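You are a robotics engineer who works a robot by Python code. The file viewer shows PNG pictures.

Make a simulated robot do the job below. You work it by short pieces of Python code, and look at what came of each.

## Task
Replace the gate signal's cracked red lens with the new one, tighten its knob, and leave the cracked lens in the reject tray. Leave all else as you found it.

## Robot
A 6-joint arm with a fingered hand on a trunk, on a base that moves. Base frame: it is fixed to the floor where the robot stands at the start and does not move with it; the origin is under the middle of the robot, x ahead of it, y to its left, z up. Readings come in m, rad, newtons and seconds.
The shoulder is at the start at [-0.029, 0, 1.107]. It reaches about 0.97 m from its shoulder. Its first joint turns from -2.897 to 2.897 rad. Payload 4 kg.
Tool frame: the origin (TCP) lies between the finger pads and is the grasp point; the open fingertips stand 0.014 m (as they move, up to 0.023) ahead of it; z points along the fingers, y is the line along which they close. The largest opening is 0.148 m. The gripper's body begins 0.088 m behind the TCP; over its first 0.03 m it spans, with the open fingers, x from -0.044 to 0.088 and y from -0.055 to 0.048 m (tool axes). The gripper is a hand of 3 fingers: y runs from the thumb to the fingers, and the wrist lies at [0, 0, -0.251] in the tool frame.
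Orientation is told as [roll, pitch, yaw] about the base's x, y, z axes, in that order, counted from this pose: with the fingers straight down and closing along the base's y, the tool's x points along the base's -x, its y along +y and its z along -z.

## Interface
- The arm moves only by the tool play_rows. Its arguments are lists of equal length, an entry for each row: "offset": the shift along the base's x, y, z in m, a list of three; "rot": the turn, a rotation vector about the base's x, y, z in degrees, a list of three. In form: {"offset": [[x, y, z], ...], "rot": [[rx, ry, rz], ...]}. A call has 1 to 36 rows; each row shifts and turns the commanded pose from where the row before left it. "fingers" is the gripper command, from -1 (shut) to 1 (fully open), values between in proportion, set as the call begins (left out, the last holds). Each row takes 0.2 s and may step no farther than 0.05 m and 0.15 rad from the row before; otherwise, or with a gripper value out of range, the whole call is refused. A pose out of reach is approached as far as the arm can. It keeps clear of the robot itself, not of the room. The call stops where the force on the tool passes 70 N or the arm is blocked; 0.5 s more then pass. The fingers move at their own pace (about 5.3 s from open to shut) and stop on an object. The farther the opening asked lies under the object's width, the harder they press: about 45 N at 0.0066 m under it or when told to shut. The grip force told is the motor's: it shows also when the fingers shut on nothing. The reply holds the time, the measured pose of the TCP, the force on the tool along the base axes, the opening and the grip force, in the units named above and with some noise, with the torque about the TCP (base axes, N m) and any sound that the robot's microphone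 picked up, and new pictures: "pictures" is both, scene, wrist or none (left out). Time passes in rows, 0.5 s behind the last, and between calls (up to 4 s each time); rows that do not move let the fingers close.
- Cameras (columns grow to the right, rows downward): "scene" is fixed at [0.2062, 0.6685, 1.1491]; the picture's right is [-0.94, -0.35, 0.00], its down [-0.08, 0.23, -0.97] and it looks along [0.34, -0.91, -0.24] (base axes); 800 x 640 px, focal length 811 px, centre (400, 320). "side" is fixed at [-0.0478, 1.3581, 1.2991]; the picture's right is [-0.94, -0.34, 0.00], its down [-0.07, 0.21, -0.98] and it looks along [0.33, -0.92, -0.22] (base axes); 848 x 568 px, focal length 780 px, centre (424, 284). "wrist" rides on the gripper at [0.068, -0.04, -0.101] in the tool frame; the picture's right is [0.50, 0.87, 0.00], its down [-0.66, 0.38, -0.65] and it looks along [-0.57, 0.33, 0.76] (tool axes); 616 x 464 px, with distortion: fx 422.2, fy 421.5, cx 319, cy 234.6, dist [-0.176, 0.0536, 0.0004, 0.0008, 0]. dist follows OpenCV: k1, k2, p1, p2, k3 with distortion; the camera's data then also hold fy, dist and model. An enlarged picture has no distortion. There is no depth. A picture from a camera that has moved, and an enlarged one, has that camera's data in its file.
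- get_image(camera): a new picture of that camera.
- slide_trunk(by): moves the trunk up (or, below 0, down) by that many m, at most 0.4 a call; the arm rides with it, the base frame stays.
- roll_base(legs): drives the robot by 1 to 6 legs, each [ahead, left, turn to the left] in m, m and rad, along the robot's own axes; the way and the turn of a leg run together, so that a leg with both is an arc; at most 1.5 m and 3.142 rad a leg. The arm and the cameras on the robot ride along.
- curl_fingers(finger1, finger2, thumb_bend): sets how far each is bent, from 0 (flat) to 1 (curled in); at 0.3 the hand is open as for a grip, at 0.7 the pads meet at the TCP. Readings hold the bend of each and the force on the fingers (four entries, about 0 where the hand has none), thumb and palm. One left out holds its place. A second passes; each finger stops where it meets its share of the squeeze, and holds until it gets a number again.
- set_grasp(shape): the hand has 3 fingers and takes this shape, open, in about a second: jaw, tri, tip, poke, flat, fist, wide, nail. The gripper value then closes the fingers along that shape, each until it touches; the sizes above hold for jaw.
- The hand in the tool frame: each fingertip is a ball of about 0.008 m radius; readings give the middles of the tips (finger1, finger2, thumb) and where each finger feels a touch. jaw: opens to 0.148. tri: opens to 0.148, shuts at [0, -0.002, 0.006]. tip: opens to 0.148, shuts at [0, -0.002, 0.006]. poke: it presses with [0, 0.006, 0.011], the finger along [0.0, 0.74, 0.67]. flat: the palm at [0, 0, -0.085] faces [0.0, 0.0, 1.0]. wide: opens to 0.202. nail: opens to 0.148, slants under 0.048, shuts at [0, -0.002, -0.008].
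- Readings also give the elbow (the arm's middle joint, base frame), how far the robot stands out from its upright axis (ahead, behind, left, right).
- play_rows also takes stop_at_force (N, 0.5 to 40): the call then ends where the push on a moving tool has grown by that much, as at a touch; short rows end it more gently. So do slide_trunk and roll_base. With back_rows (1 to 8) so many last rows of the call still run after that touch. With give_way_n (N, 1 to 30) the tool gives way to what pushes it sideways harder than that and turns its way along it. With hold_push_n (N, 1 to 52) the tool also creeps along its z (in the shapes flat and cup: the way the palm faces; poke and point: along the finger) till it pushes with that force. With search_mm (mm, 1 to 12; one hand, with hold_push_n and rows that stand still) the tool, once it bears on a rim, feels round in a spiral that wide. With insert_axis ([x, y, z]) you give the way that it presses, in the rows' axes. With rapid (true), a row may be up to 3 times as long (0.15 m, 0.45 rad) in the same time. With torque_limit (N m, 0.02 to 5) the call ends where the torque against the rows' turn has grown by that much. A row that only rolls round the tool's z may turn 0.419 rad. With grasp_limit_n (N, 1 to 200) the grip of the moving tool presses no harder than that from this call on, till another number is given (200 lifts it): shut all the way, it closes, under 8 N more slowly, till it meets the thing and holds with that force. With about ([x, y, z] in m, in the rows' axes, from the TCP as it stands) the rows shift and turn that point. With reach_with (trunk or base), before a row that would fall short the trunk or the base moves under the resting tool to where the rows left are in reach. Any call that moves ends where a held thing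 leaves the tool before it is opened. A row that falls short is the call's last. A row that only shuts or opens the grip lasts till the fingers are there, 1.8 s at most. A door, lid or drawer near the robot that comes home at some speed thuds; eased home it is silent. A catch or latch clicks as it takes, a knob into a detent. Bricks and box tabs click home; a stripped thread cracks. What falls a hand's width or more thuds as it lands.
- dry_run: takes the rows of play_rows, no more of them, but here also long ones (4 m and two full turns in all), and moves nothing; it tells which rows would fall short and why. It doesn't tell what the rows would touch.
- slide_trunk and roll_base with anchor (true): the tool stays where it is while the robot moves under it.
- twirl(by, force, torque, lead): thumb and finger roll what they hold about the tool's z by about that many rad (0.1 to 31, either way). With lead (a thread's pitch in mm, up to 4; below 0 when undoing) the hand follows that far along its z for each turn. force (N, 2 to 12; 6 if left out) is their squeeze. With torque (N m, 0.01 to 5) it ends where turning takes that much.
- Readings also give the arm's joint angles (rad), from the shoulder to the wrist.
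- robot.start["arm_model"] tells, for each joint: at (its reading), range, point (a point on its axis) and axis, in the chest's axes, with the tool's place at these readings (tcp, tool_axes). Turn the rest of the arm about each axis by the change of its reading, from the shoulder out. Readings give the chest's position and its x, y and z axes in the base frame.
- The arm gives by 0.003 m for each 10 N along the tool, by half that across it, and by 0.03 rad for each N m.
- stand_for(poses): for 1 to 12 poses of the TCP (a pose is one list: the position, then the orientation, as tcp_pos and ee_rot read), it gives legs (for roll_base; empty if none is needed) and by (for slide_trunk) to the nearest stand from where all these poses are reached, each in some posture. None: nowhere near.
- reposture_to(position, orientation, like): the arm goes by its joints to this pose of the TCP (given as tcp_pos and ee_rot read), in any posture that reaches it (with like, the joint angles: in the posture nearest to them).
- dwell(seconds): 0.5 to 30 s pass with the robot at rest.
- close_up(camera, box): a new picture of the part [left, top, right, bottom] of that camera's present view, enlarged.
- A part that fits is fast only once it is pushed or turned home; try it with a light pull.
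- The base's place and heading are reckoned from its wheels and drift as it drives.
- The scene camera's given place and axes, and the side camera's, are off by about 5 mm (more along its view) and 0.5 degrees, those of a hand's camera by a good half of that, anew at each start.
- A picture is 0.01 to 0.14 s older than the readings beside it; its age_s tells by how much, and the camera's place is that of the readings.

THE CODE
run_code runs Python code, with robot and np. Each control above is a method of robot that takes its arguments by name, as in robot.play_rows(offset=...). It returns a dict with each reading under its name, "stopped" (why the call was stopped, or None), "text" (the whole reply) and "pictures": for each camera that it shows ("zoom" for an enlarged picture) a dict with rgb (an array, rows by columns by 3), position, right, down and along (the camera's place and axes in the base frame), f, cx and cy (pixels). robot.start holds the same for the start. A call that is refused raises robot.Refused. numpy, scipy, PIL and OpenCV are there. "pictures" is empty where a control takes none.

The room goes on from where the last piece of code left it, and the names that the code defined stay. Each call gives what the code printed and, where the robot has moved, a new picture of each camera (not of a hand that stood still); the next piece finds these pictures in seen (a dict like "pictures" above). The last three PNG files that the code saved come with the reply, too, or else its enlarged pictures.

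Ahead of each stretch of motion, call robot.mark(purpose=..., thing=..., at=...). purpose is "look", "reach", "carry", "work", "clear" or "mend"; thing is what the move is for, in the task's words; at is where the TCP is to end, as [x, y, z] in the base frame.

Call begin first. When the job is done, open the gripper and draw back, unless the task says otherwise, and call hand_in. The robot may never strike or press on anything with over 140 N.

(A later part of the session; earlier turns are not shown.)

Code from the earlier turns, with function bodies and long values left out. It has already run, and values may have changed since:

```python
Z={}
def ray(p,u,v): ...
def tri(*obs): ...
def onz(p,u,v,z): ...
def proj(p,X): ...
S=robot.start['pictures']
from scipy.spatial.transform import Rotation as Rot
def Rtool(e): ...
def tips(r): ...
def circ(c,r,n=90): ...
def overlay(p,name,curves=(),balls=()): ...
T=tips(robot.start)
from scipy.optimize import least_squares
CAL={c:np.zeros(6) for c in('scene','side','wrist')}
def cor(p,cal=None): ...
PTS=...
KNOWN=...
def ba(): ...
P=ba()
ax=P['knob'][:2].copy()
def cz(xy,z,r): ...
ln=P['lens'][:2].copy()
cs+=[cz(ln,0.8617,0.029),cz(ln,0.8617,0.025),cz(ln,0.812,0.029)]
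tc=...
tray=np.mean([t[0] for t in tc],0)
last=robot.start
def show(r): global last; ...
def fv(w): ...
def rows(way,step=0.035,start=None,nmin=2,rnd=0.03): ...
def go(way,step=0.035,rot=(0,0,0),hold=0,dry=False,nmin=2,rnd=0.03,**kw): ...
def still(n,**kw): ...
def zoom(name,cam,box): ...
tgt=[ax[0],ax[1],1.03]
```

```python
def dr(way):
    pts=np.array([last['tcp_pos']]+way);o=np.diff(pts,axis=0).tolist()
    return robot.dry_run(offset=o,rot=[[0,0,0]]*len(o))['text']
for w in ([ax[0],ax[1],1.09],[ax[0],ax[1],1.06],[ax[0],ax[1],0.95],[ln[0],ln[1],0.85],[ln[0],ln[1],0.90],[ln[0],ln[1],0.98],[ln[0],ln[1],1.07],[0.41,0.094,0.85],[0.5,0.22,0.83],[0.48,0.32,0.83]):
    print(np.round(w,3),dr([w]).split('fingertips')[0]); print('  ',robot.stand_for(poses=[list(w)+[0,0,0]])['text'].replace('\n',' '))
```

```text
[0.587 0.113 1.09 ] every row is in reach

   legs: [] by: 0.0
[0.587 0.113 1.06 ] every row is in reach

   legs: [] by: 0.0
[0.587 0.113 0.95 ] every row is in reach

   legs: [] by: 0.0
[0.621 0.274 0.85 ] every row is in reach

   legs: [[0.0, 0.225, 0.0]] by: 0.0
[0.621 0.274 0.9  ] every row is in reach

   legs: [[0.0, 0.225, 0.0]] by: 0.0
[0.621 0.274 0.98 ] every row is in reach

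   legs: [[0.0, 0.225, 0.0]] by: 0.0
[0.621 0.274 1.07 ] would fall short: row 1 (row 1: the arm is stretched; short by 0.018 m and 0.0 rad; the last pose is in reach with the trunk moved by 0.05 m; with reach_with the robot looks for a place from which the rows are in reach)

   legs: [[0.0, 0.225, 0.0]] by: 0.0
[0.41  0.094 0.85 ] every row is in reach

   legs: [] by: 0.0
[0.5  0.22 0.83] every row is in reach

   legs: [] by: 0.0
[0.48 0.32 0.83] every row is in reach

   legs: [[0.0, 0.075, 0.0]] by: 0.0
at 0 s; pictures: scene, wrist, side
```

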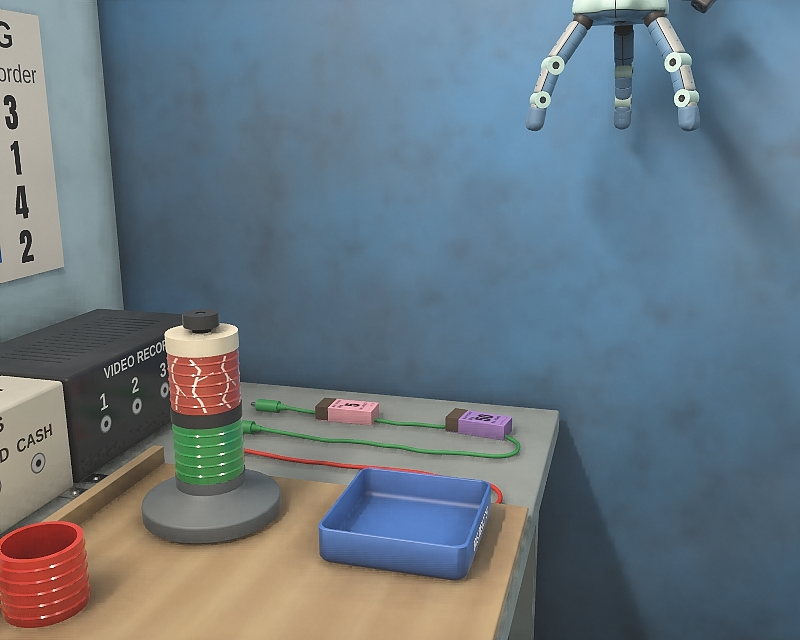

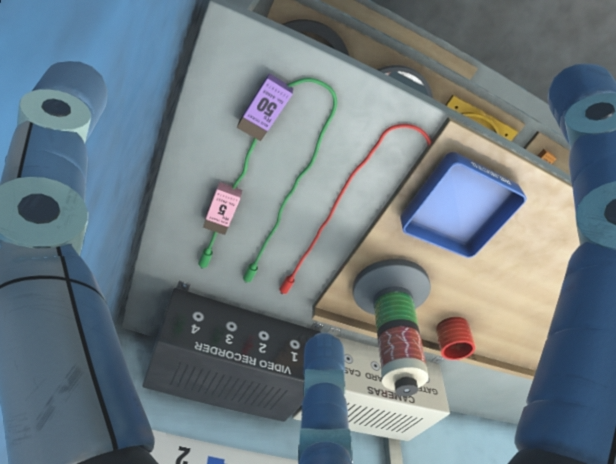

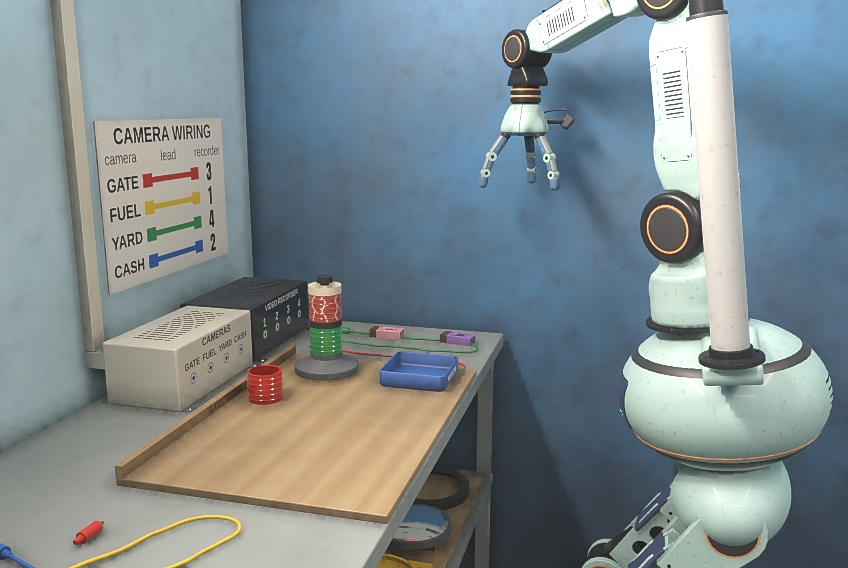

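```python
tgt=[ax[0],ax[1],1.025]
robot.mark(purpose='reach',thing='knob',at=[ax[0],ax[1],1.0])
show(robot.set_grasp(shape='tip'))
r=go([[ax[0],ax[1],1.06],tgt],fingers=fv(0.052),step=0.032)
T1=tips(r);print(T1)
zoom('sc7','scene',[110,215,310,375]);zoom('sd7','side',[255,215,395,309]);zoom('w7','wrist',[0,0,616,464])
overlay(cor(Z['sc7']),'a.png',cs[:4],[(t,0.008) for t in T1])
overlay(cor(Z['sd7']),'b.png',cs[:4],[(t,0.008) for t in T1])
overlay(cor(Z['w7']),'c.png',cs[:4],[(t,0.008) for t in T1])
```

```text
{'stopped': None, 't': 0.9, 'tcp_pos': [0.293, -0.1821, 1.1517], 'ee_rot': [0.0, -0.001, -0.001], 'wrist_force': [0.0, -0.4, -0.5], 'ft_torque': [0.02, 0.03, 0.0], 'gripper_width': 0.1481, 'gripper_force': 0.0, 'shape': 'tip', 'bend': [0.3, 0.3, 0.3], 'finger forces': [0.0, 0.1, 0.0, 0.1, 0.0, 0.1], 'fingertips': [[0.0704, 0.0407, 0.0058], [-0.0707, 0.0408, 0.0061], [-0.0001, -0.082, 0.0066]], 'joint angles': [0.585, -0.143, 0.0, 1.927, 0.087, 1.236, -2.18]}
{'stopped': None, 't': 4.8, 'tcp_pos': [0.5874, 0.1129, 1.0261], 'ee_rot': [0.0, -0.001, -0.001], 'wrist_force': [0.5, 0.0, -0.2], 'ft_torque': [0.03, 0.01, 0.0], 'gripper_width': 0.0523, 'gripper_force': 0.1, 'shape': 'tip', 'bend': [0.56, 0.56, 0.56], 'finger forces': [0.0, 0.0, 0.0, 0.1, 0.1, 0.0], 'fingertips': [[0.0294, 0.017, 0.0054], [-0.0297, 0.0173, 0.006], [0.0002, -0.034, 0.0066]], 'joint angles': [-0.19, 0.621, 0.0, 1.129, -0.03, 1.246, -1.374], "joints allow a turn about the tool's z of": [4.363, -1.571]}
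[[0.558  0.1299 1.0207]
 [0.6171 0.1302 1.0201]
 [0.5872 0.0789 1.0195]]
at 5 s; pictures: scene, wrist, side, a.png, b.png, c.png
```

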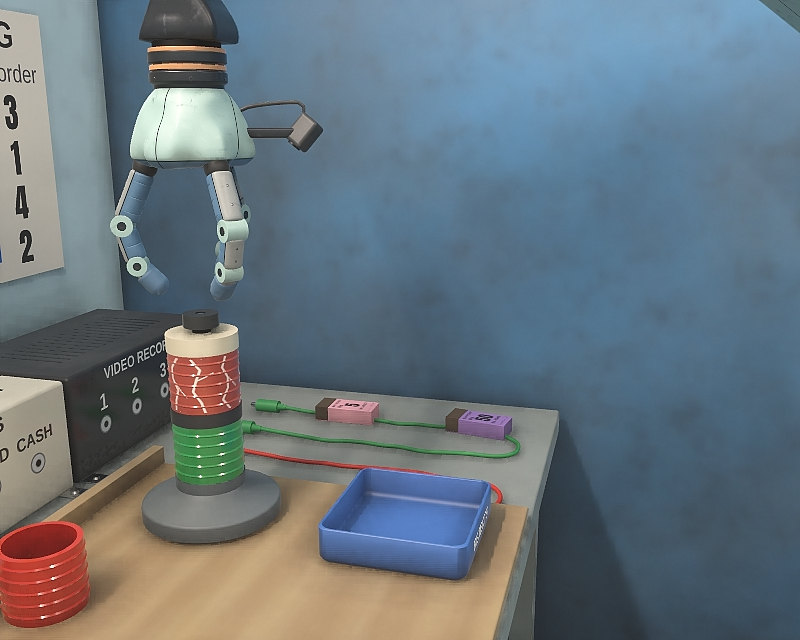

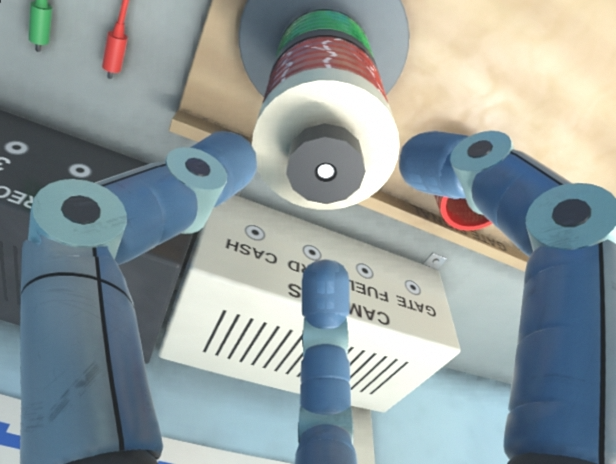

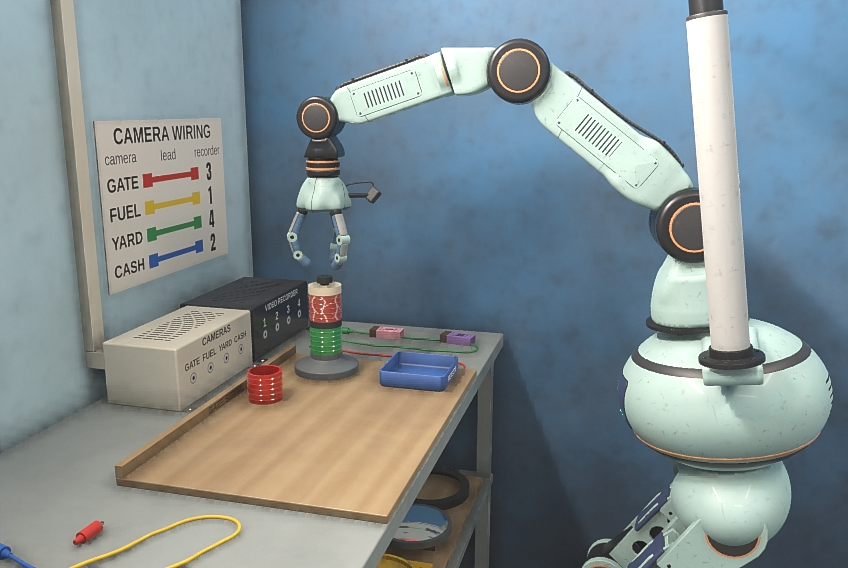

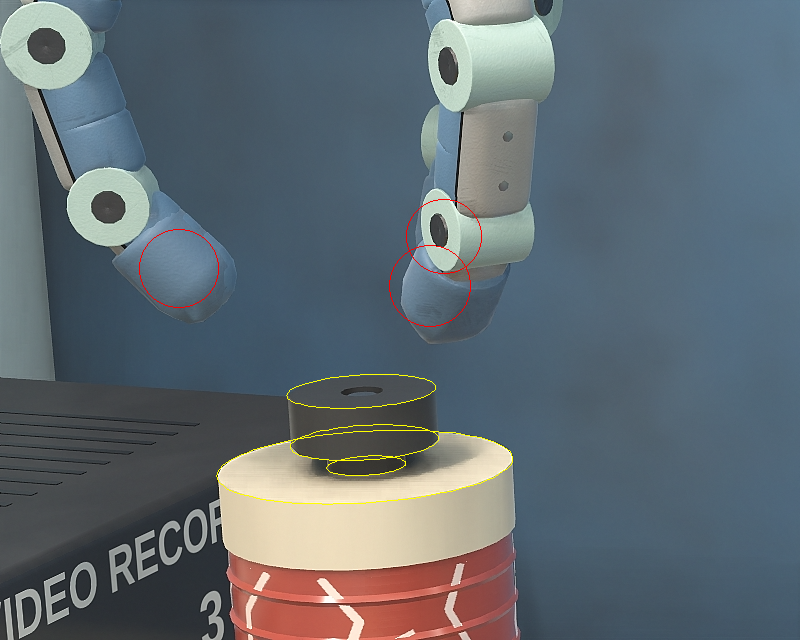

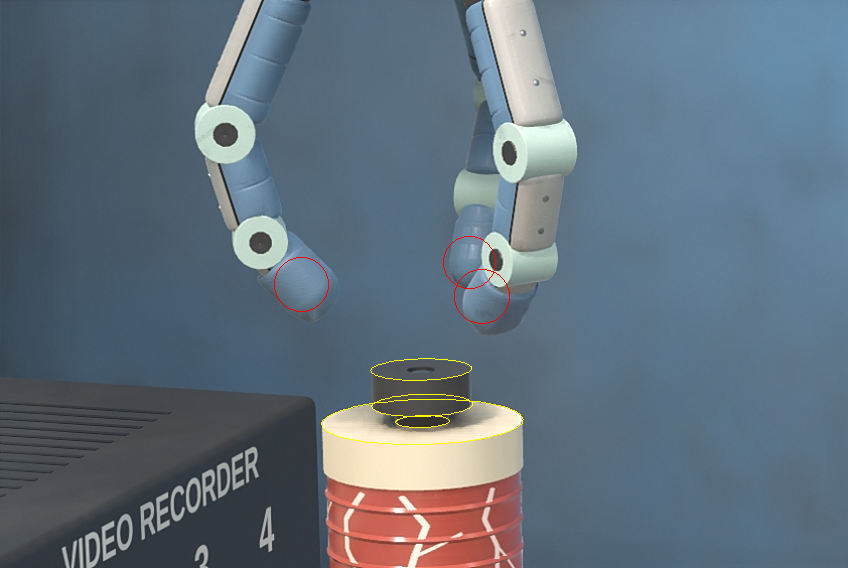

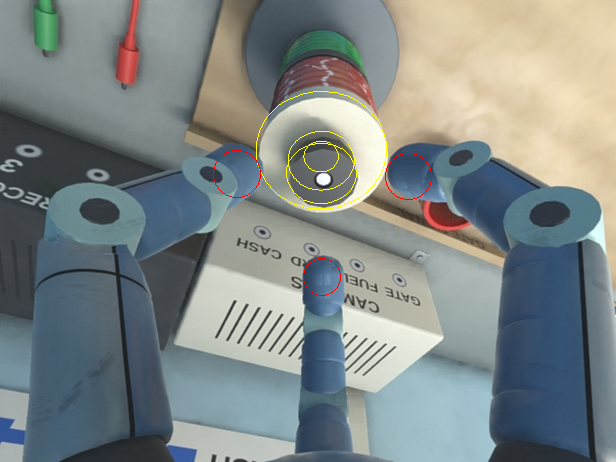

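```python
zoom('w8','wrist',[220,60,440,226]);zoom('w9','wrist',[220,190,460,370])
```

```text
at 5 s; pictures: 049_zoom.png, 050_zoom.png
```

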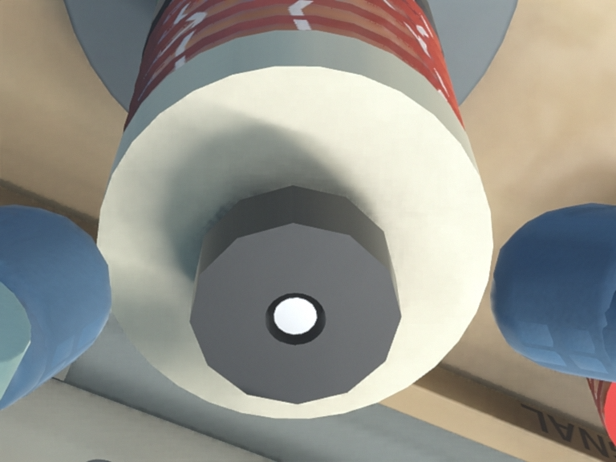

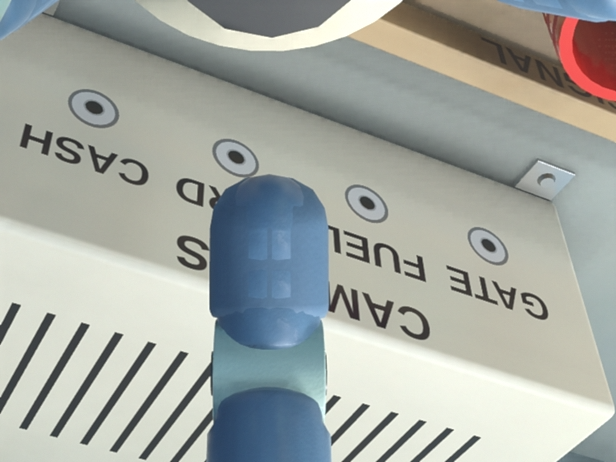

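```python
Z['w0']=S['wrist']
PTS['knob']+=[('w8',295.5,318.5)]
PTS['cash']+=[('w9',94,108)];PTS['yard']+=[('w9',236,158)]
PTS['fuel']=[('sd5',149,323),('w9',367,203)];PTS['gate']=[('sd5',86,361),('w9',488,246)]
PTS['scr']+=[('w9',546,180)];PTS['j3']+=[('w7',29,151)];PTS['j2']+=[('w7',97,176)]
st0=robot.start;st1=last
# hubs: (picture,u,v,state,finger angle in base at yaw 0,joint,side)
HUB=[('sc7',46,46,1,30,0,1),('sc7',108,207,1,30,1,1),('sc7',448,66,1,150,0,-1),('sc7',439,230,1,150,1,-1),
('sd7',226,134,1,30,0,1),('sd7',260,243,1,30,1,1),('sd7',509,153,1,150,0,-1),('sd7',496,260,1,150,1,-1),
('w7',98,209,1,-90,0,-1),('w7',211,174,1,-90,1,-1),('w7',549,214,1,150,0,1),('w7',462,158,1,150,1,1),
('sch',203,237,0,30,0,1),('sch',156,363,0,30,1,1),('sch',626,227,0,150,0,-1),('sch',660,357,0,150,1,-1),
('sdh',230,344,0,30,0,1),('sdh',199,430,0,30,1,1),('sdh',508,352,0,150,0,-1),('sdh',530,440,0,150,1,-1),
('w0',38,208,0,-90,0,-1),('w0',56,107,0,-90,1,-1),('w0',601,111,0,150,1,1)]
def ba2():
    names=list(PTS);X0=np.array([tri(*[(cor(Z[k]),u,v) for k,u,v in PTS[n]])[0] for n in names])
    h0=np.array([0.06,0.045,0.08,0.012,0.055,0.04,0.045,0.008,0.009,0.008])
    def res(x):
        cal={c:x[6*i:6*i+6] for i,c in enumerate(CAL)};h=x[18:28];X=x[28:].reshape(-1,3);r=[];cache={}
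        def C(k):
            if k not in cache: cache[k]=cor(Z[k],cal)
            return cache[k]
        for n,Xi in zip(names,X):
            for k,u,v in PTS[n]:
                s=max(1.2,Z[k]['f']*(0.0015 if Z[k]['cam']=='wrist' else 0.0003));r+=list((proj(C(k),Xi)[0]-[u,v])/s)
        for k,u,v,st,a,j,sd in HUB:
            rr,zz=h[4*st+2*j:4*st+2*j+2];w=h[8+j]*sd;a=np.radians(a);q=(st0,st1)[st]
            Xi=np.array(q['tcp_pos'])+Rot.from_euler('xyz',q['ee_rot']).apply([rr*np.cos(a)-w*np.sin(a),rr*np.sin(a)+w*np.cos(a),zz])
            s=0.0005*Z[k]['f']/np.linalg.norm(Xi-Z[k]['position']);r+=list((proj(C(k),Xi)[0]-[u,v])/s)
        for c in cal:
            f=0.55 if c=='wrist' else 1
            r+=list(cal[c]/(f*np.array([.004,.004,.007,.006,.006,.006])))
        return np.array(r)
    s=least_squares(res,np.r_[np.concatenate(list(CAL.values())),h0,X0.ravel()],x_scale=0.001)
    for i,c in enumerate(CAL): CAL[c]=s.x[6*i:6*i+6]
    print('rms',np.sqrt(np.mean(s.fun**2)),'max',np.abs(s.fun).max(),s.x[18:28])
    cov=np.linalg.inv(s.jac.T@s.jac);print('sd knob',np.sqrt(np.diag(cov))[28:31])
    return dict(zip(names,s.x[28:].reshape(-1,3)))
P=ba2();print(CAL)
for n in P:print(n,P[n])
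ax=P['knob'][:2].copy();zk=P['knob'][2]
cs=[cz(ax,zk,0.015),cz(ax,zk-.011,0.015),cz(ax,zk-.016,0.008),cz(ax,zk-.016,0.030)]
overlay(cor(Z['sc7']),'a.png',cs[:4],[(t,0.008) for t in T1])
overlay(cor(Z['w8']),'c.png',cs[:4],[(t,0.008) for t in T1])
```

```text
rms 1.0829509577837209 max 7.878866570055265 [0.0664 0.0553 0.0777 0.0232 0.0589 0.0491 0.0478 0.0162 0.0089 0.0073]
sd knob [0.0003 0.0003 0.0022]
{'scene': array([-0.0006, -0.0054, -0.0072,  0.005 ,  0.001 ,  0.0029]), 'side': array([-0.0033, -0.0022, -0.0033, -0.0025,  0.0049, -0.0024]), 'wrist': array([-0.003 ,  0.0018, -0.0095, -0.0022, -0.0008, -0.002 ])}
knob [0.5893 0.1137 1.0005]
j1 [0.764  0.0391 0.852 ]
j2 [ 0.7685 -0.0169  0.8519]
j3 [ 0.7724 -0.0723  0.852 ]
j4 [ 0.777  -0.1281  0.8519]
cash [0.7559 0.1409 0.8517]
yard [0.752  0.197  0.8515]
lens [0.6239 0.2761 0.8682]
p1 [ 0.389  -0.1946  0.8255]
p2 [ 0.3907 -0.1634  0.8239]
p3 [ 0.4606 -0.1679  0.8247]
p4 [ 0.4583 -0.1998  0.8249]
q1 [ 0.5507 -0.1876  0.825 ]
q2 [ 0.548  -0.1558  0.8245]
q3 [ 0.6163 -0.148   0.8256]
q4 [ 0.6197 -0.1808  0.8251]
bc [0.3286 0.0091 0.8185]
scr [0.7302 0.3396 0.8088]
fuel [0.7474 0.2528 0.8517]
gate [0.7431 0.3086 0.8519]
at 5 s; pictures: a.png, c.png
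```

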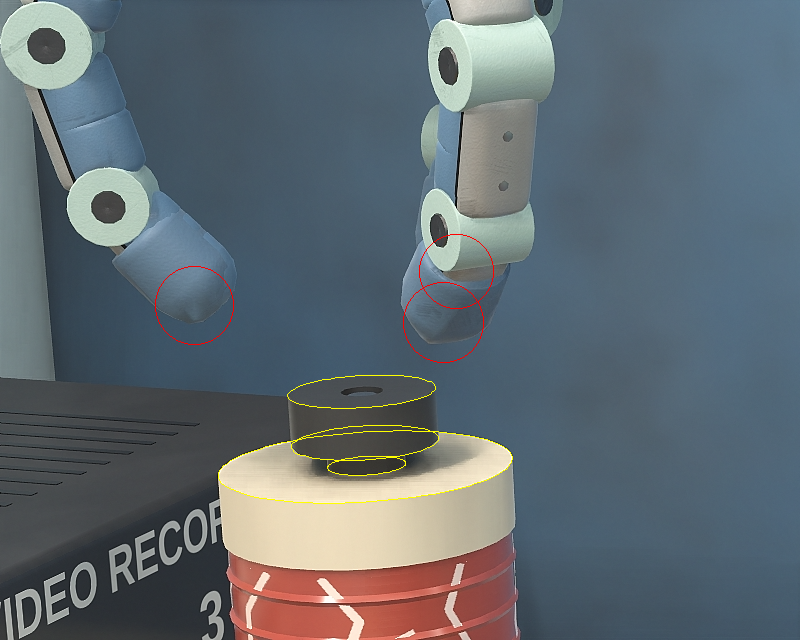

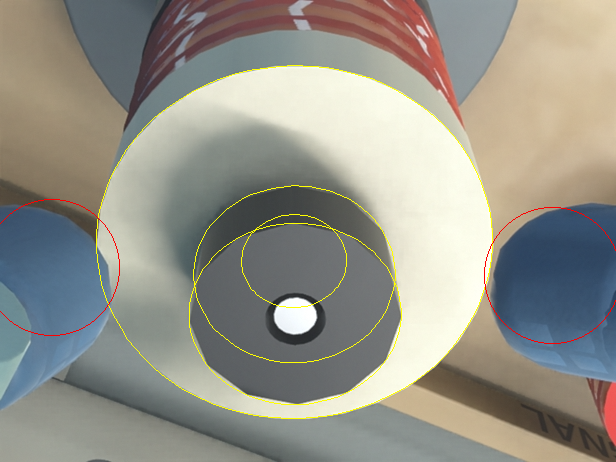

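```python
for n in PTS:
    for k,u,v in PTS[n]:
        e=proj(cor(Z[k]),P[n])[0]-[u,v]
        if np.abs(e).max()>2: print(n,k,e)
h=np.array([0.0664,0.0553,0.0777,0.0232,0.0589,0.0491,0.0478,0.0162,0.0089,0.0073])
for k,u,v,st,a,j,sd in HUB:
    rr,zz=h[4*st+2*j:4*st+2*j+2];w=h[8+j]*sd;a_=np.radians(a);q=(st0,st1)[st]
    Xi=np.array(q['tcp_pos'])+Rot.from_euler('xyz',q['ee_rot']).apply([rr*np.cos(a_)-w*np.sin(a_),rr*np.sin(a_)+w*np.cos(a_),zz])
    print(k,st,a,j,proj(cor(Z[k]),Xi)[0]-[u,v])
for k in('w0','w7','w8','w9'): print({a:b for a,b in Z[k].items() if a!='rgb'})
```

```text
sc7 1 30 0 [-5.1306 -0.5849]
sc7 1 30 1 [ 5.4875 -0.4072]
sc7 1 150 0 [0.0664 0.5579]
sc7 1 150 1 [-1.4828 -0.1886]
sd7 1 30 0 [-3.4901  0.5433]
sd7 1 30 1 [ 4.1036 -0.4708]
sd7 1 150 0 [0.6903 0.6474]
sd7 1 150 1 [-1.136  -0.2274]
w7 1 -90 0 [10.7399  5.028 ]
w7 1 -90 1 [-13.7127 -10.463 ]
w7 1 150 0 [3.4748 0.8148]
w7 1 150 1 [-5.0631  5.9793]
sch 0 30 0 [ 0.398  -0.3638]
sch 0 30 1 [-0.5806 -0.2177]
sch 0 150 0 [ 0.2943 -0.6509]
sch 0 150 1 [-0.2372  0.7407]
sdh 0 30 0 [0.4151 0.1997]
sdh 0 30 1 [-0.3784 -0.7518]
sdh 0 150 0 [-0.1538 -0.5954]
sdh 0 150 1 [0.5824 0.2583]
w0 0 -90 0 [-0.3214 -3.3578]
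w0 0 -90 1 [4.4441 0.8772]
w0 0 150 1 [3.3367 0.4948]
{'position': array([ 0.2262, -0.2209,  1.2539]), 'right': array([-0.5011,  0.8654, -0.0014]), 'down': array([0.6555, 0.3806, 0.6525]), 'along': array([ 0.5651,  0.326 , -0.7578]), 'f': 422.2, 'cx': 319.0, 'cy': 234.6, 'fy': 421.5, 'dist': array([-0.176 ,  0.0536,  0.0004,  0.0008,  0.    ]), 'model': 'radial', 'age_s': 0.048, 'cam': 'wrist'}
{'position': array([0.5185, 0.0737, 1.1271]), 'right': array([-0.499 ,  0.8666, -0.0001]), 'down': array([0.6555, 0.3777, 0.6539]), 'along': array([ 0.5667,  0.3263, -0.7566]), 'f': 363.5, 'cx': 317.6, 'cy': 233.9, 'age_s': 0.029, 'cam': 'wrist'}
{'position': array([0.5185, 0.0737, 1.1271]), 'right': array([-0.499 ,  0.8666, -0.0001]), 'down': array([0.6555, 0.3777, 0.6539]), 'along': array([ 0.5667,  0.3263, -0.7566]), 'f': 1117.7, 'cx': 277.1, 'cy': 484.8, 'age_s': 0.029, 'cam': 'wrist'}
{'position': array([0.5185, 0.0737, 1.1271]), 'right': array([-0.499 ,  0.8666, -0.0001]), 'down': array([0.6555, 0.3777, 0.6539]), 'along': array([ 0.5667,  0.3263, -0.7566]), 'f': 1046.3, 'cx': 252.9, 'cy': 113.0, 'age_s': 0.029, 'cam': 'wrist'}
at 5 s; pictures: none, as the robot has not moved
```

```python
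HUB=[x for x in HUB if x[4]!=-90]
KNOWN=[('sc7',188,273,T1[1]),('sd7',307,287,T1[1]),('w9',269,232,T1[1])]
import inspect
def ba2():
    names=list(PTS);X0=np.array([tri(*[(cor(Z[k]),u,v) for k,u,v in PTS[n]])[0] for n in names])
    h0=np.array([0.06,0.045,0.08,0.012,0.055,0.04,0.045,0.008,0.009,0.008])
    def res(x):
        cal={c:x[6*i:6*i+6] for i,c in enumerate(CAL)};h=x[18:28];d0=x[28:31];d1=x[31:34];X=x[34:].reshape(-1,3);r=[];cache={}
        def C(k):
            if k not in cache:
                cache[k]=cor(Z[k],cal)
                if k in('w0','w1','w2','w3','w5','w6'): cache[k]['position']=cache[k]['position']+d0
            return cache[k]
        for n,Xi in zip(names,X):
            for k,u,v in PTS[n]:
                s=max(1.2,Z[k]['f']*(0.0015 if Z[k]['cam']=='wrist' else 0.0003));r+=list((proj(C(k),Xi)[0]-[u,v])/s)
        for k,u,v,st,a,j,sd in HUB:
            rr,zz=h[4*st+2*j:4*st+2*j+2];w=h[8+j]*sd;a=np.radians(a);q=(st0,st1)[st]
            Xi=np.array(q['tcp_pos'])+(d1 if st==0 else 0)+Rot.from_euler('xyz',q['ee_rot']).apply([rr*np.cos(a)-w*np.sin(a),rr*np.sin(a)+w*np.cos(a),zz])
            s=0.0005*Z[k]['f']/np.linalg.norm(Xi-Z[k]['position']);r+=list((proj(C(k),Xi)[0]-[u,v])/s)
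        for k,u,v,Xi in KNOWN:
            s=0.001*Z[k]['f']/np.linalg.norm(Xi-Z[k]['position']);r+=list((proj(C(k),Xi)[0]-[u,v])/s)
        r.append((proj(C('w8'),(T1[0]+T1[2])/2)[0,0]-301.5)/3)
        for c in cal:
            f=0.55 if c=='wrist' else 1
            r+=list(cal[c]/(f*np.array([.004,.004,.007,.006,.006,.006])))
        r+=list(d0/0.0015)+list(d1/0.0015)
        return np.array(r)
    s=least_squares(res,np.r_[np.concatenate(list(CAL.values())),h0,np.zeros(6),X0.ravel()],x_scale=0.001)
    for i,c in enumerate(CAL): CAL[c]=s.x[6*i:6*i+6]
    print('rms',np.sqrt(np.mean(s.fun**2)),'max',np.abs(s.fun).max(),s.x[18:34])
    cov=np.linalg.inv(s.jac.T@s.jac);print('sd knob',np.sqrt(np.diag(cov))[34:37])
    return dict(zip(names,s.x[34:].reshape(-1,3)))
P=ba2();print(CAL)
for n in('knob','lens','bc','scr'):print(n,P[n])
ax=P['knob'][:2].copy();zk=P['knob'][2]
cs=[cz(ax,zk,0.015),cz(ax,zk-.011,0.015),cz(ax,zk-.016,0.008),cz(ax,zk-.016,0.030)]
overlay(cor(Z['sc7']),'a.png',cs[:4],[(t,0.008) for t in T1])
overlay(cor(Z['w8']),'c.png',cs[:4],[(t,0.008) for t in T1])
```

```text
rms 0.3774965284423985 max 1.3803138022589863 [ 0.0661  0.0469  0.0776  0.0151  0.058   0.0421  0.0491  0.0094  0.0086
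  0.0077 -0.0002 -0.0004  0.0008  0.0008  0.0012  0.    ]
sd knob [0.0003 0.0003 0.0006]
{'scene': array([-0.    , -0.0005, -0.0043,  0.0021, -0.0007,  0.0041]), 'side': array([-0.0012,  0.0005,  0.0011, -0.0055,  0.003 , -0.0013]), 'wrist': array([-0.003 , -0.0021, -0.0037, -0.0016, -0.0001, -0.0024])}
knob [0.5896 0.114  0.9937]
lens [0.624  0.2765 0.8621]
bc [0.3294 0.0097 0.8115]
scr [0.7302 0.3396 0.8026]
at 5 s; pictures: a.png, c.png
```

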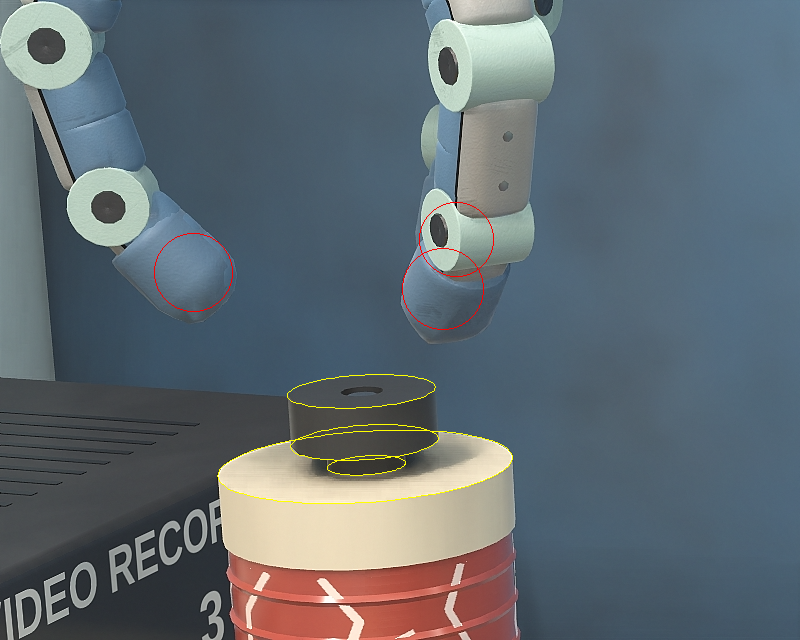

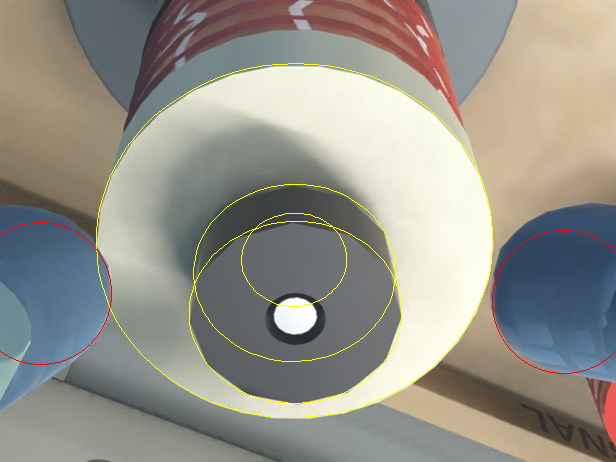

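```python
zg=zk+0.002
robot.mark(purpose='reach',thing='knob',at=[ax[0],ax[1],zg])
r=go([[ax[0],ax[1],1.012],[ax[0],ax[1],zg]],rot=(0,0,-45),nmin=8,fingers=fv(0.042))
print(r['text'])
if abs(r['wrist_force'][2])<3:
    r=still(3,fingers=-1,grasp_limit_n=20)
zoom('sc8','scene',[135,270,270,378]);zoom('w10','wrist',[200,130,450,318])
```

```text
{'stopped': None, 't': 6.7, 'tcp_pos': [0.5907, 0.1133, 0.9943], 'ee_rot': [-0.005, 0.001, -0.784], 'wrist_force': [0.2, 0.7, -0.2], 'ft_torque': [0.0, -0.02, 0.03], 'gripper_width': 0.0426, 'gripper_force': 0.1, 'shape': 'tip', 'bend': [0.59, 0.59, 0.58], 'finger forces': [0.0, 0.0, 0.0, 0.1, 0.0, 0.0], 'fingertips': [[0.0248, 0.0147, 0.0066], [-0.0248, 0.015, 0.0056], [-0.0002, -0.0291, 0.0062]], 'joint angles': [-0.19, 0.656, 0.0, 1.154, -0.031, 1.189, -0.588], "joints allow a turn about the tool's z of": [3.491, -2.269]}
t: 6.7
tcp_pos: [0.5907, 0.1133, 0.9943]
ee_rot: [-0.005, 0.001, -0.784]
wrist_force: [0.2, 0.7, -0.2]
ft_torque: [0.0, -0.02, 0.03]
gripper_width: 0.0426
gripper_force: 0.1
shape: tip
bend: [0.59, 0.59, 0.58]
finger forces: [0.0, 0.0, 0.0, 0.1, 0.0, 0.0]
fingertips: [[0.0248, 0.0147, 0.0066], [-0.0248, 0.015, 0.0056], [-0.0002, -0.0291, 0.0062]]
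joint angles: [-0.19, 0.656, 0.0, 1.154, -0.031, 1.189, -0.588]
elbow: [0.2633, 0.0488, 1.3396]
joints allow a turn about the tool's z of: [3.491, -2.269]
trunk travel left (down, up): [-0.258, 0.059]
robot x, y, heading: [0.0045, 0.0031, -0.001]
stands out: [0.659, 0.289, 0.352, 0.26]
chest position: [-0.0574, -0.0005, 1.1115]
chest axes: [[0.989, 0.0, -0.148], [0.0, 1.0, 0.0], [0.148, 0.0, 0.989]]
{'stopped': None, 't': 8.5, 'tcp_pos': [0.5905, 0.1129, 0.9941], 'ee_rot': [-0.003, -0.001, -0.781], 'wrist_force': [-1.8, -1.9, -0.2], 'mean force': [-0.3, -0.46, 0.07], 'ft_torque': [0.0, 0.02, 0.03], 'gripper_width': 0.0251, 'gripper_force': 13.8, 'shape': 'tip', 'bend': [0.64, 0.64, 0.63], 'finger forces': [11.5, 12.0, 0.0, 0.0, 13.6, 0.0], 'fingertips': [[0.0169, 0.01, 0.0051], [-0.0153, 0.0099, 0.0055], [0.0005, -0.0191, 0.0064]], 'touch': [[0.0119, 0.0079, 0.0052], [-0.0116, 0.0079, 0.0049], [0.0002, -0.0134, 0.0065]], 'joint angles': [-0.19, 0.656, 0.0, 1.155, -0.031, 1.189, -0.59], "joints allow a turn about the tool's z of": [3.491, -2.269]}
at 9 s; pictures: scene, wrist, side, 053_zoom.png, 054_zoom.png
```

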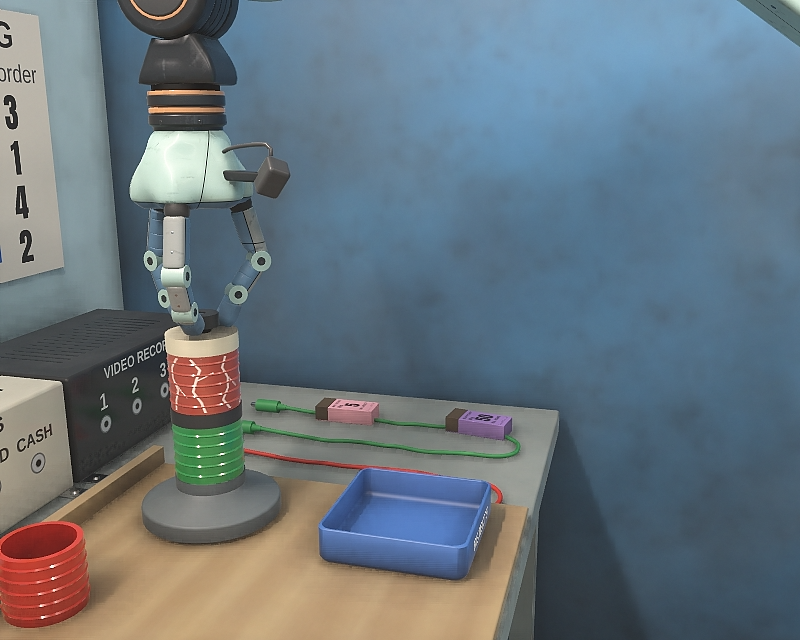

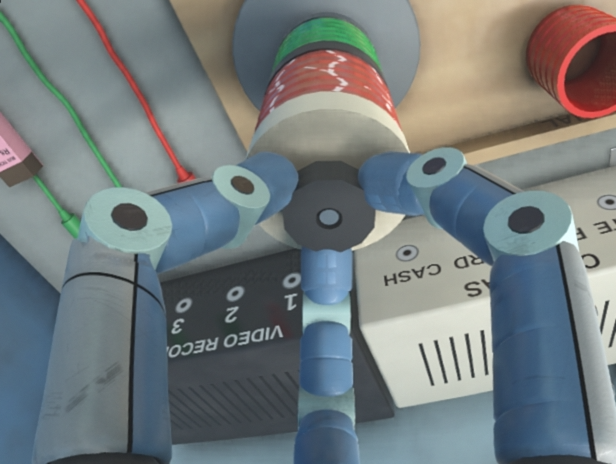

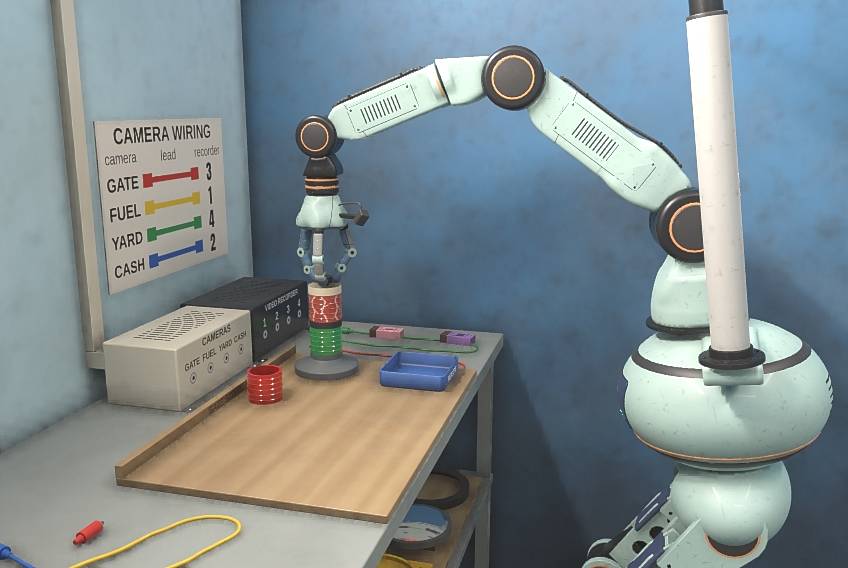

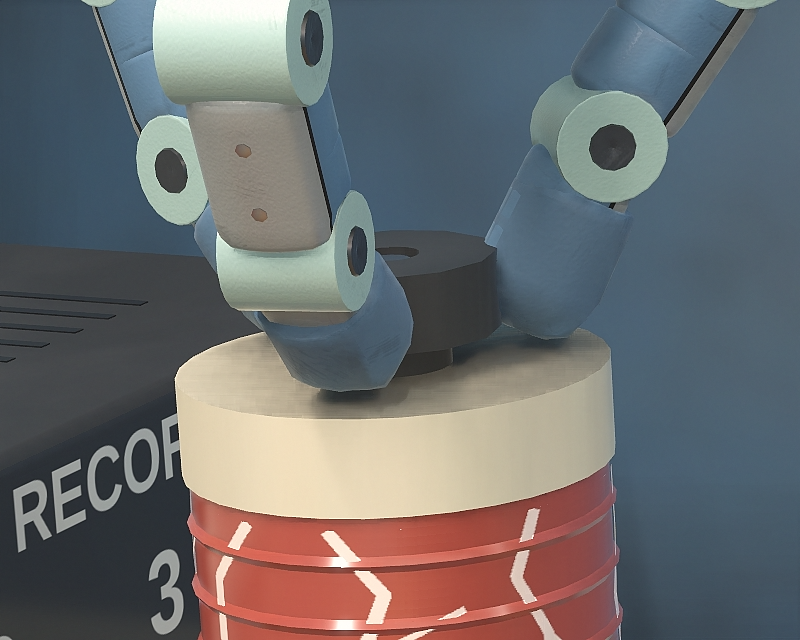

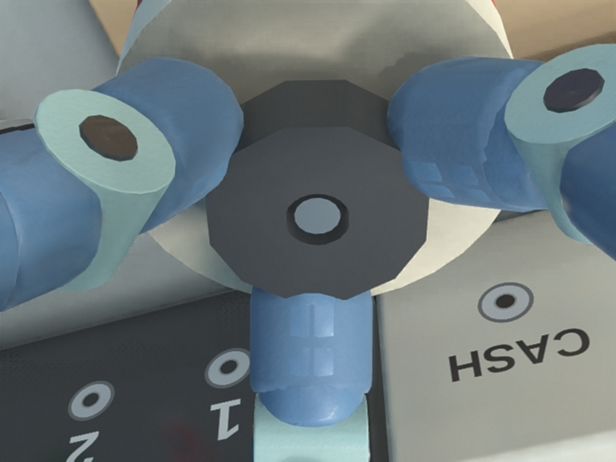

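```python
robot.mark(purpose='work',thing='knob',at=[ax[0],ax[1],zg])
n=5
r=show(robot.play_rows(offset=[[-0.0001,0.0,0.00008]]*n,rot=[[0,0,5]]*n,torque_limit=0.8))
zoom('sc9','scene',[135,270,270,378]);zoom('w11','wrist',[200,130,450,318]);zoom('sc10','scene',[110,295,340,555])
```

```text
{'stopped': None, 't': 10.4, 'tcp_pos': [0.5912, 0.1129, 0.9944], 'ee_rot': [-0.003, 0.0, -0.346], 'wrist_force': [0.4, -1.6, -1.9], 'ft_torque': [0.01, 0.01, -0.03], 'gripper_width': 0.0248, 'gripper_force': 19.8, 'shape': 'tip', 'bend': [0.64, 0.65, 0.63], 'finger forces': [17.1, 15.1, 0.1, 0.0, 16.4, 0.1], 'fingertips': [[0.0169, 0.01, 0.0051], [-0.0151, 0.0088, 0.0051], [0.0005, -0.0191, 0.0064]], 'touch': [[0.0124, 0.0081, 0.0056], [-0.0114, 0.0065, 0.0047], [0.0027, -0.0138, 0.0061]], 'joint angles': [-0.19, 0.654, 0.0, 1.157, -0.033, 1.185, -1.023], "joints allow a turn about the tool's z of": [4.014, -1.92]}
at 10 s; pictures: scene, wrist, side, 057_zoom.png, 058_zoom.png, 059_zoom.png
```

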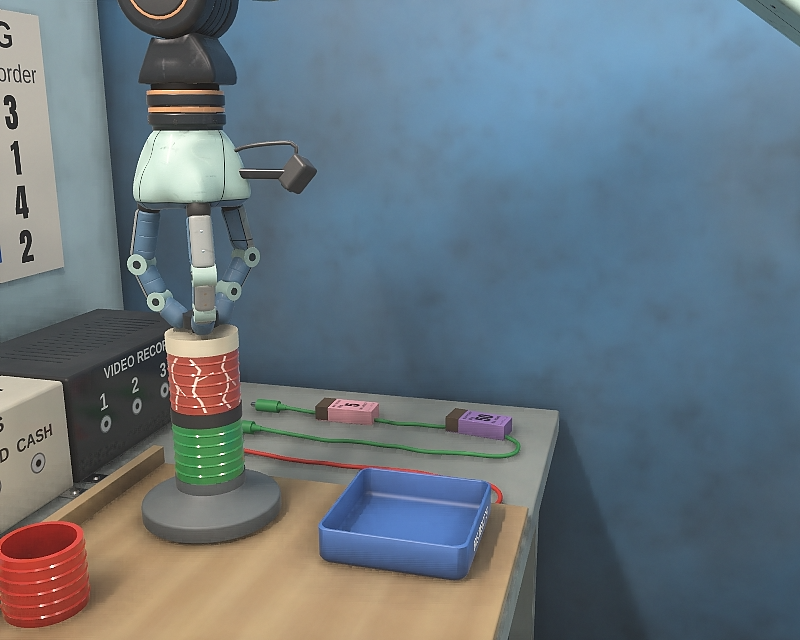

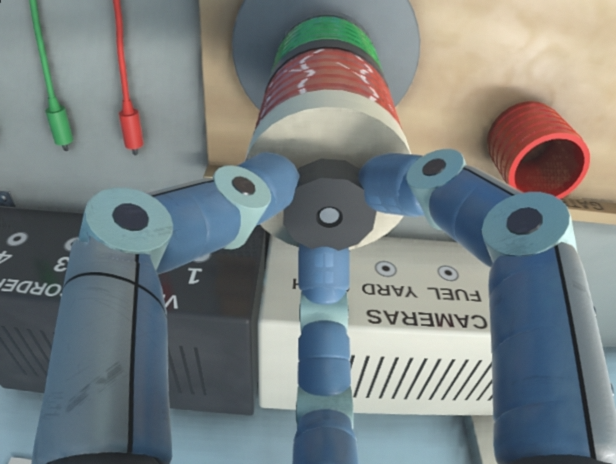

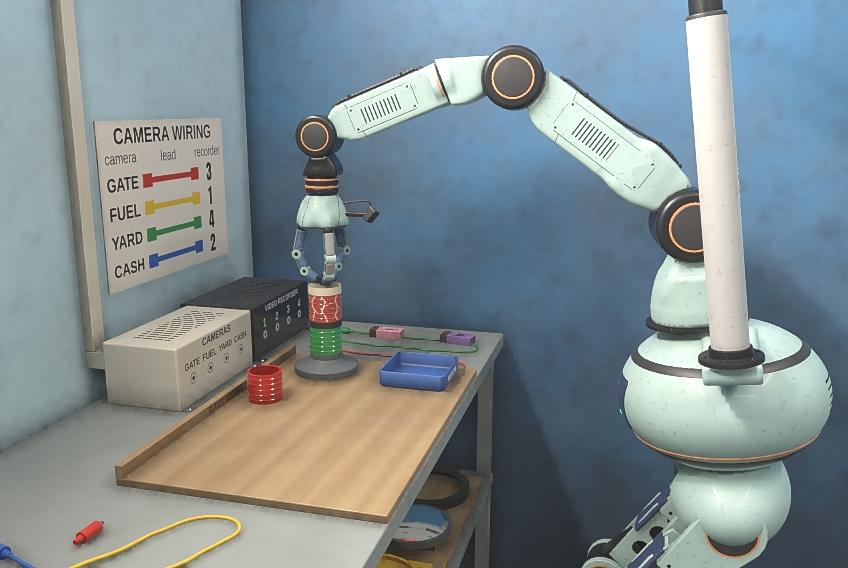

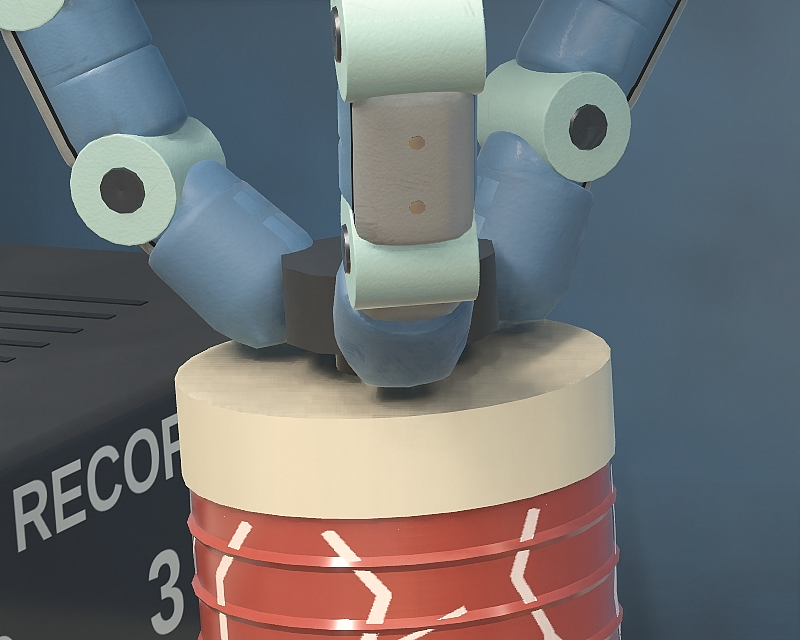

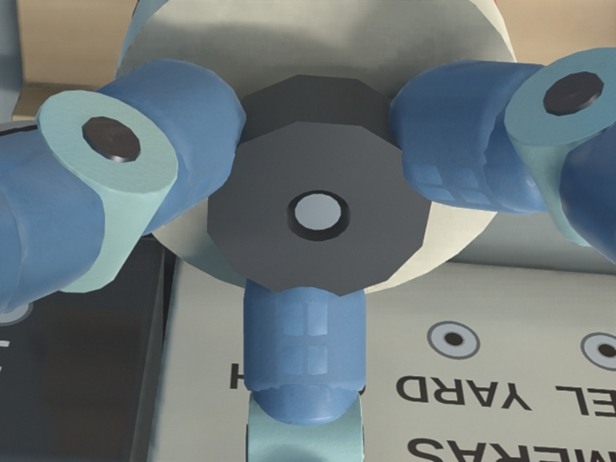

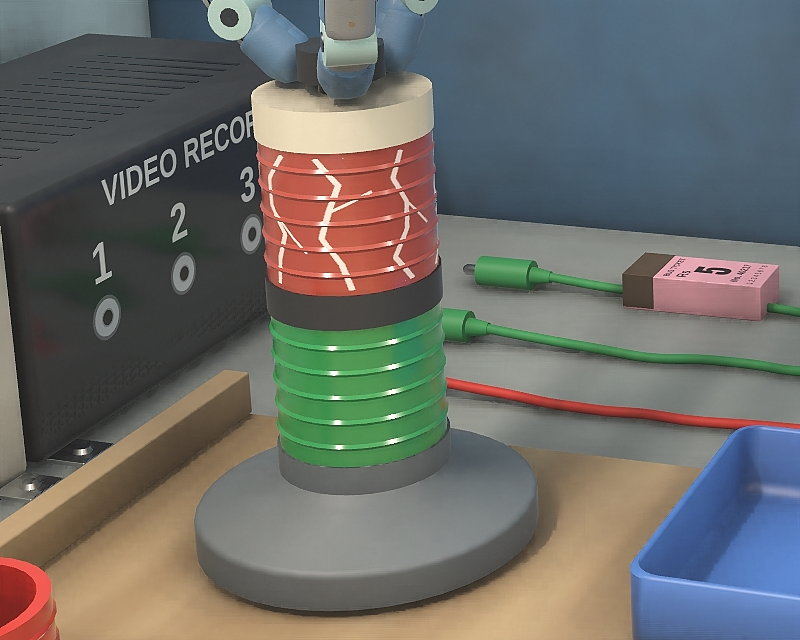

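```python
r=show(robot.twirl(by=-6.283,force=8,lead=-1.5));print(r['text'][-600:])
zoom('sc11','scene',[135,270,270,378]);zoom('w12','wrist',[200,130,450,318])
```

```text
{'stopped': None, 't': 38.6, 'tcp_pos': [0.5889, 0.1127, 0.9969], 'ee_rot': [-0.002, 0.006, -0.352], 'wrist_force': [0.2, 0.4, 0.0], 'mean force': [-0.34, 0.64, -0.35], 'ft_torque': [0.01, 0.02, 0.03], 'gripper_width': 0.0336, 'gripper_force': 0.0, 'shape': 'tip', 'bend': [0.61, 0.6, 0.61], 'finger forces': [0.1, 0.0, 0.0, 0.0, 0.1, 0.1], 'fingertips': [[0.0221, 0.0126, 0.0067], [-0.0226, 0.0128, 0.0056], [-0.0009, -0.026, 0.0061]], 'joint angles': [-0.188, 0.654, 0.0, 1.152, -0.028, 1.194, -1.021], 'fingers rolled': -6.283, 'strokes': 4}
.03]
gripper_width: 0.0336
gripper_force: 0.0
shape: tip
bend: [0.61, 0.6, 0.61]
finger forces: [0.1, 0.0, 0.0, 0.0, 0.1, 0.1]
fingertips: [[0.0221, 0.0126, 0.0067], [-0.0226, 0.0128, 0.0056], [-0.0009, -0.026, 0.0061]]
joint angles: [-0.188, 0.654, 0.0, 1.152, -0.028, 1.194, -1.021]
elbow: [0.2602, 0.0483, 1.3393]
trunk travel left (down, up): [-0.258, 0.059]
robot x, y, heading: [0.0045, 0.0031, -0.001]
stands out: [0.656, 0.289, 0.352, 0.26]
chest position: [-0.0575, -0.0005, 1.1115]
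chest axes: [[0.989, 0.0, -0.1479], [0.0, 1.0, 0.0], [0.1479, 0.0, 0.989]]
fingers rolled: -6.283
strokes: 4
at 39 s; pictures: scene, wrist, side, 062_zoom.png, 063_zoom.png
```

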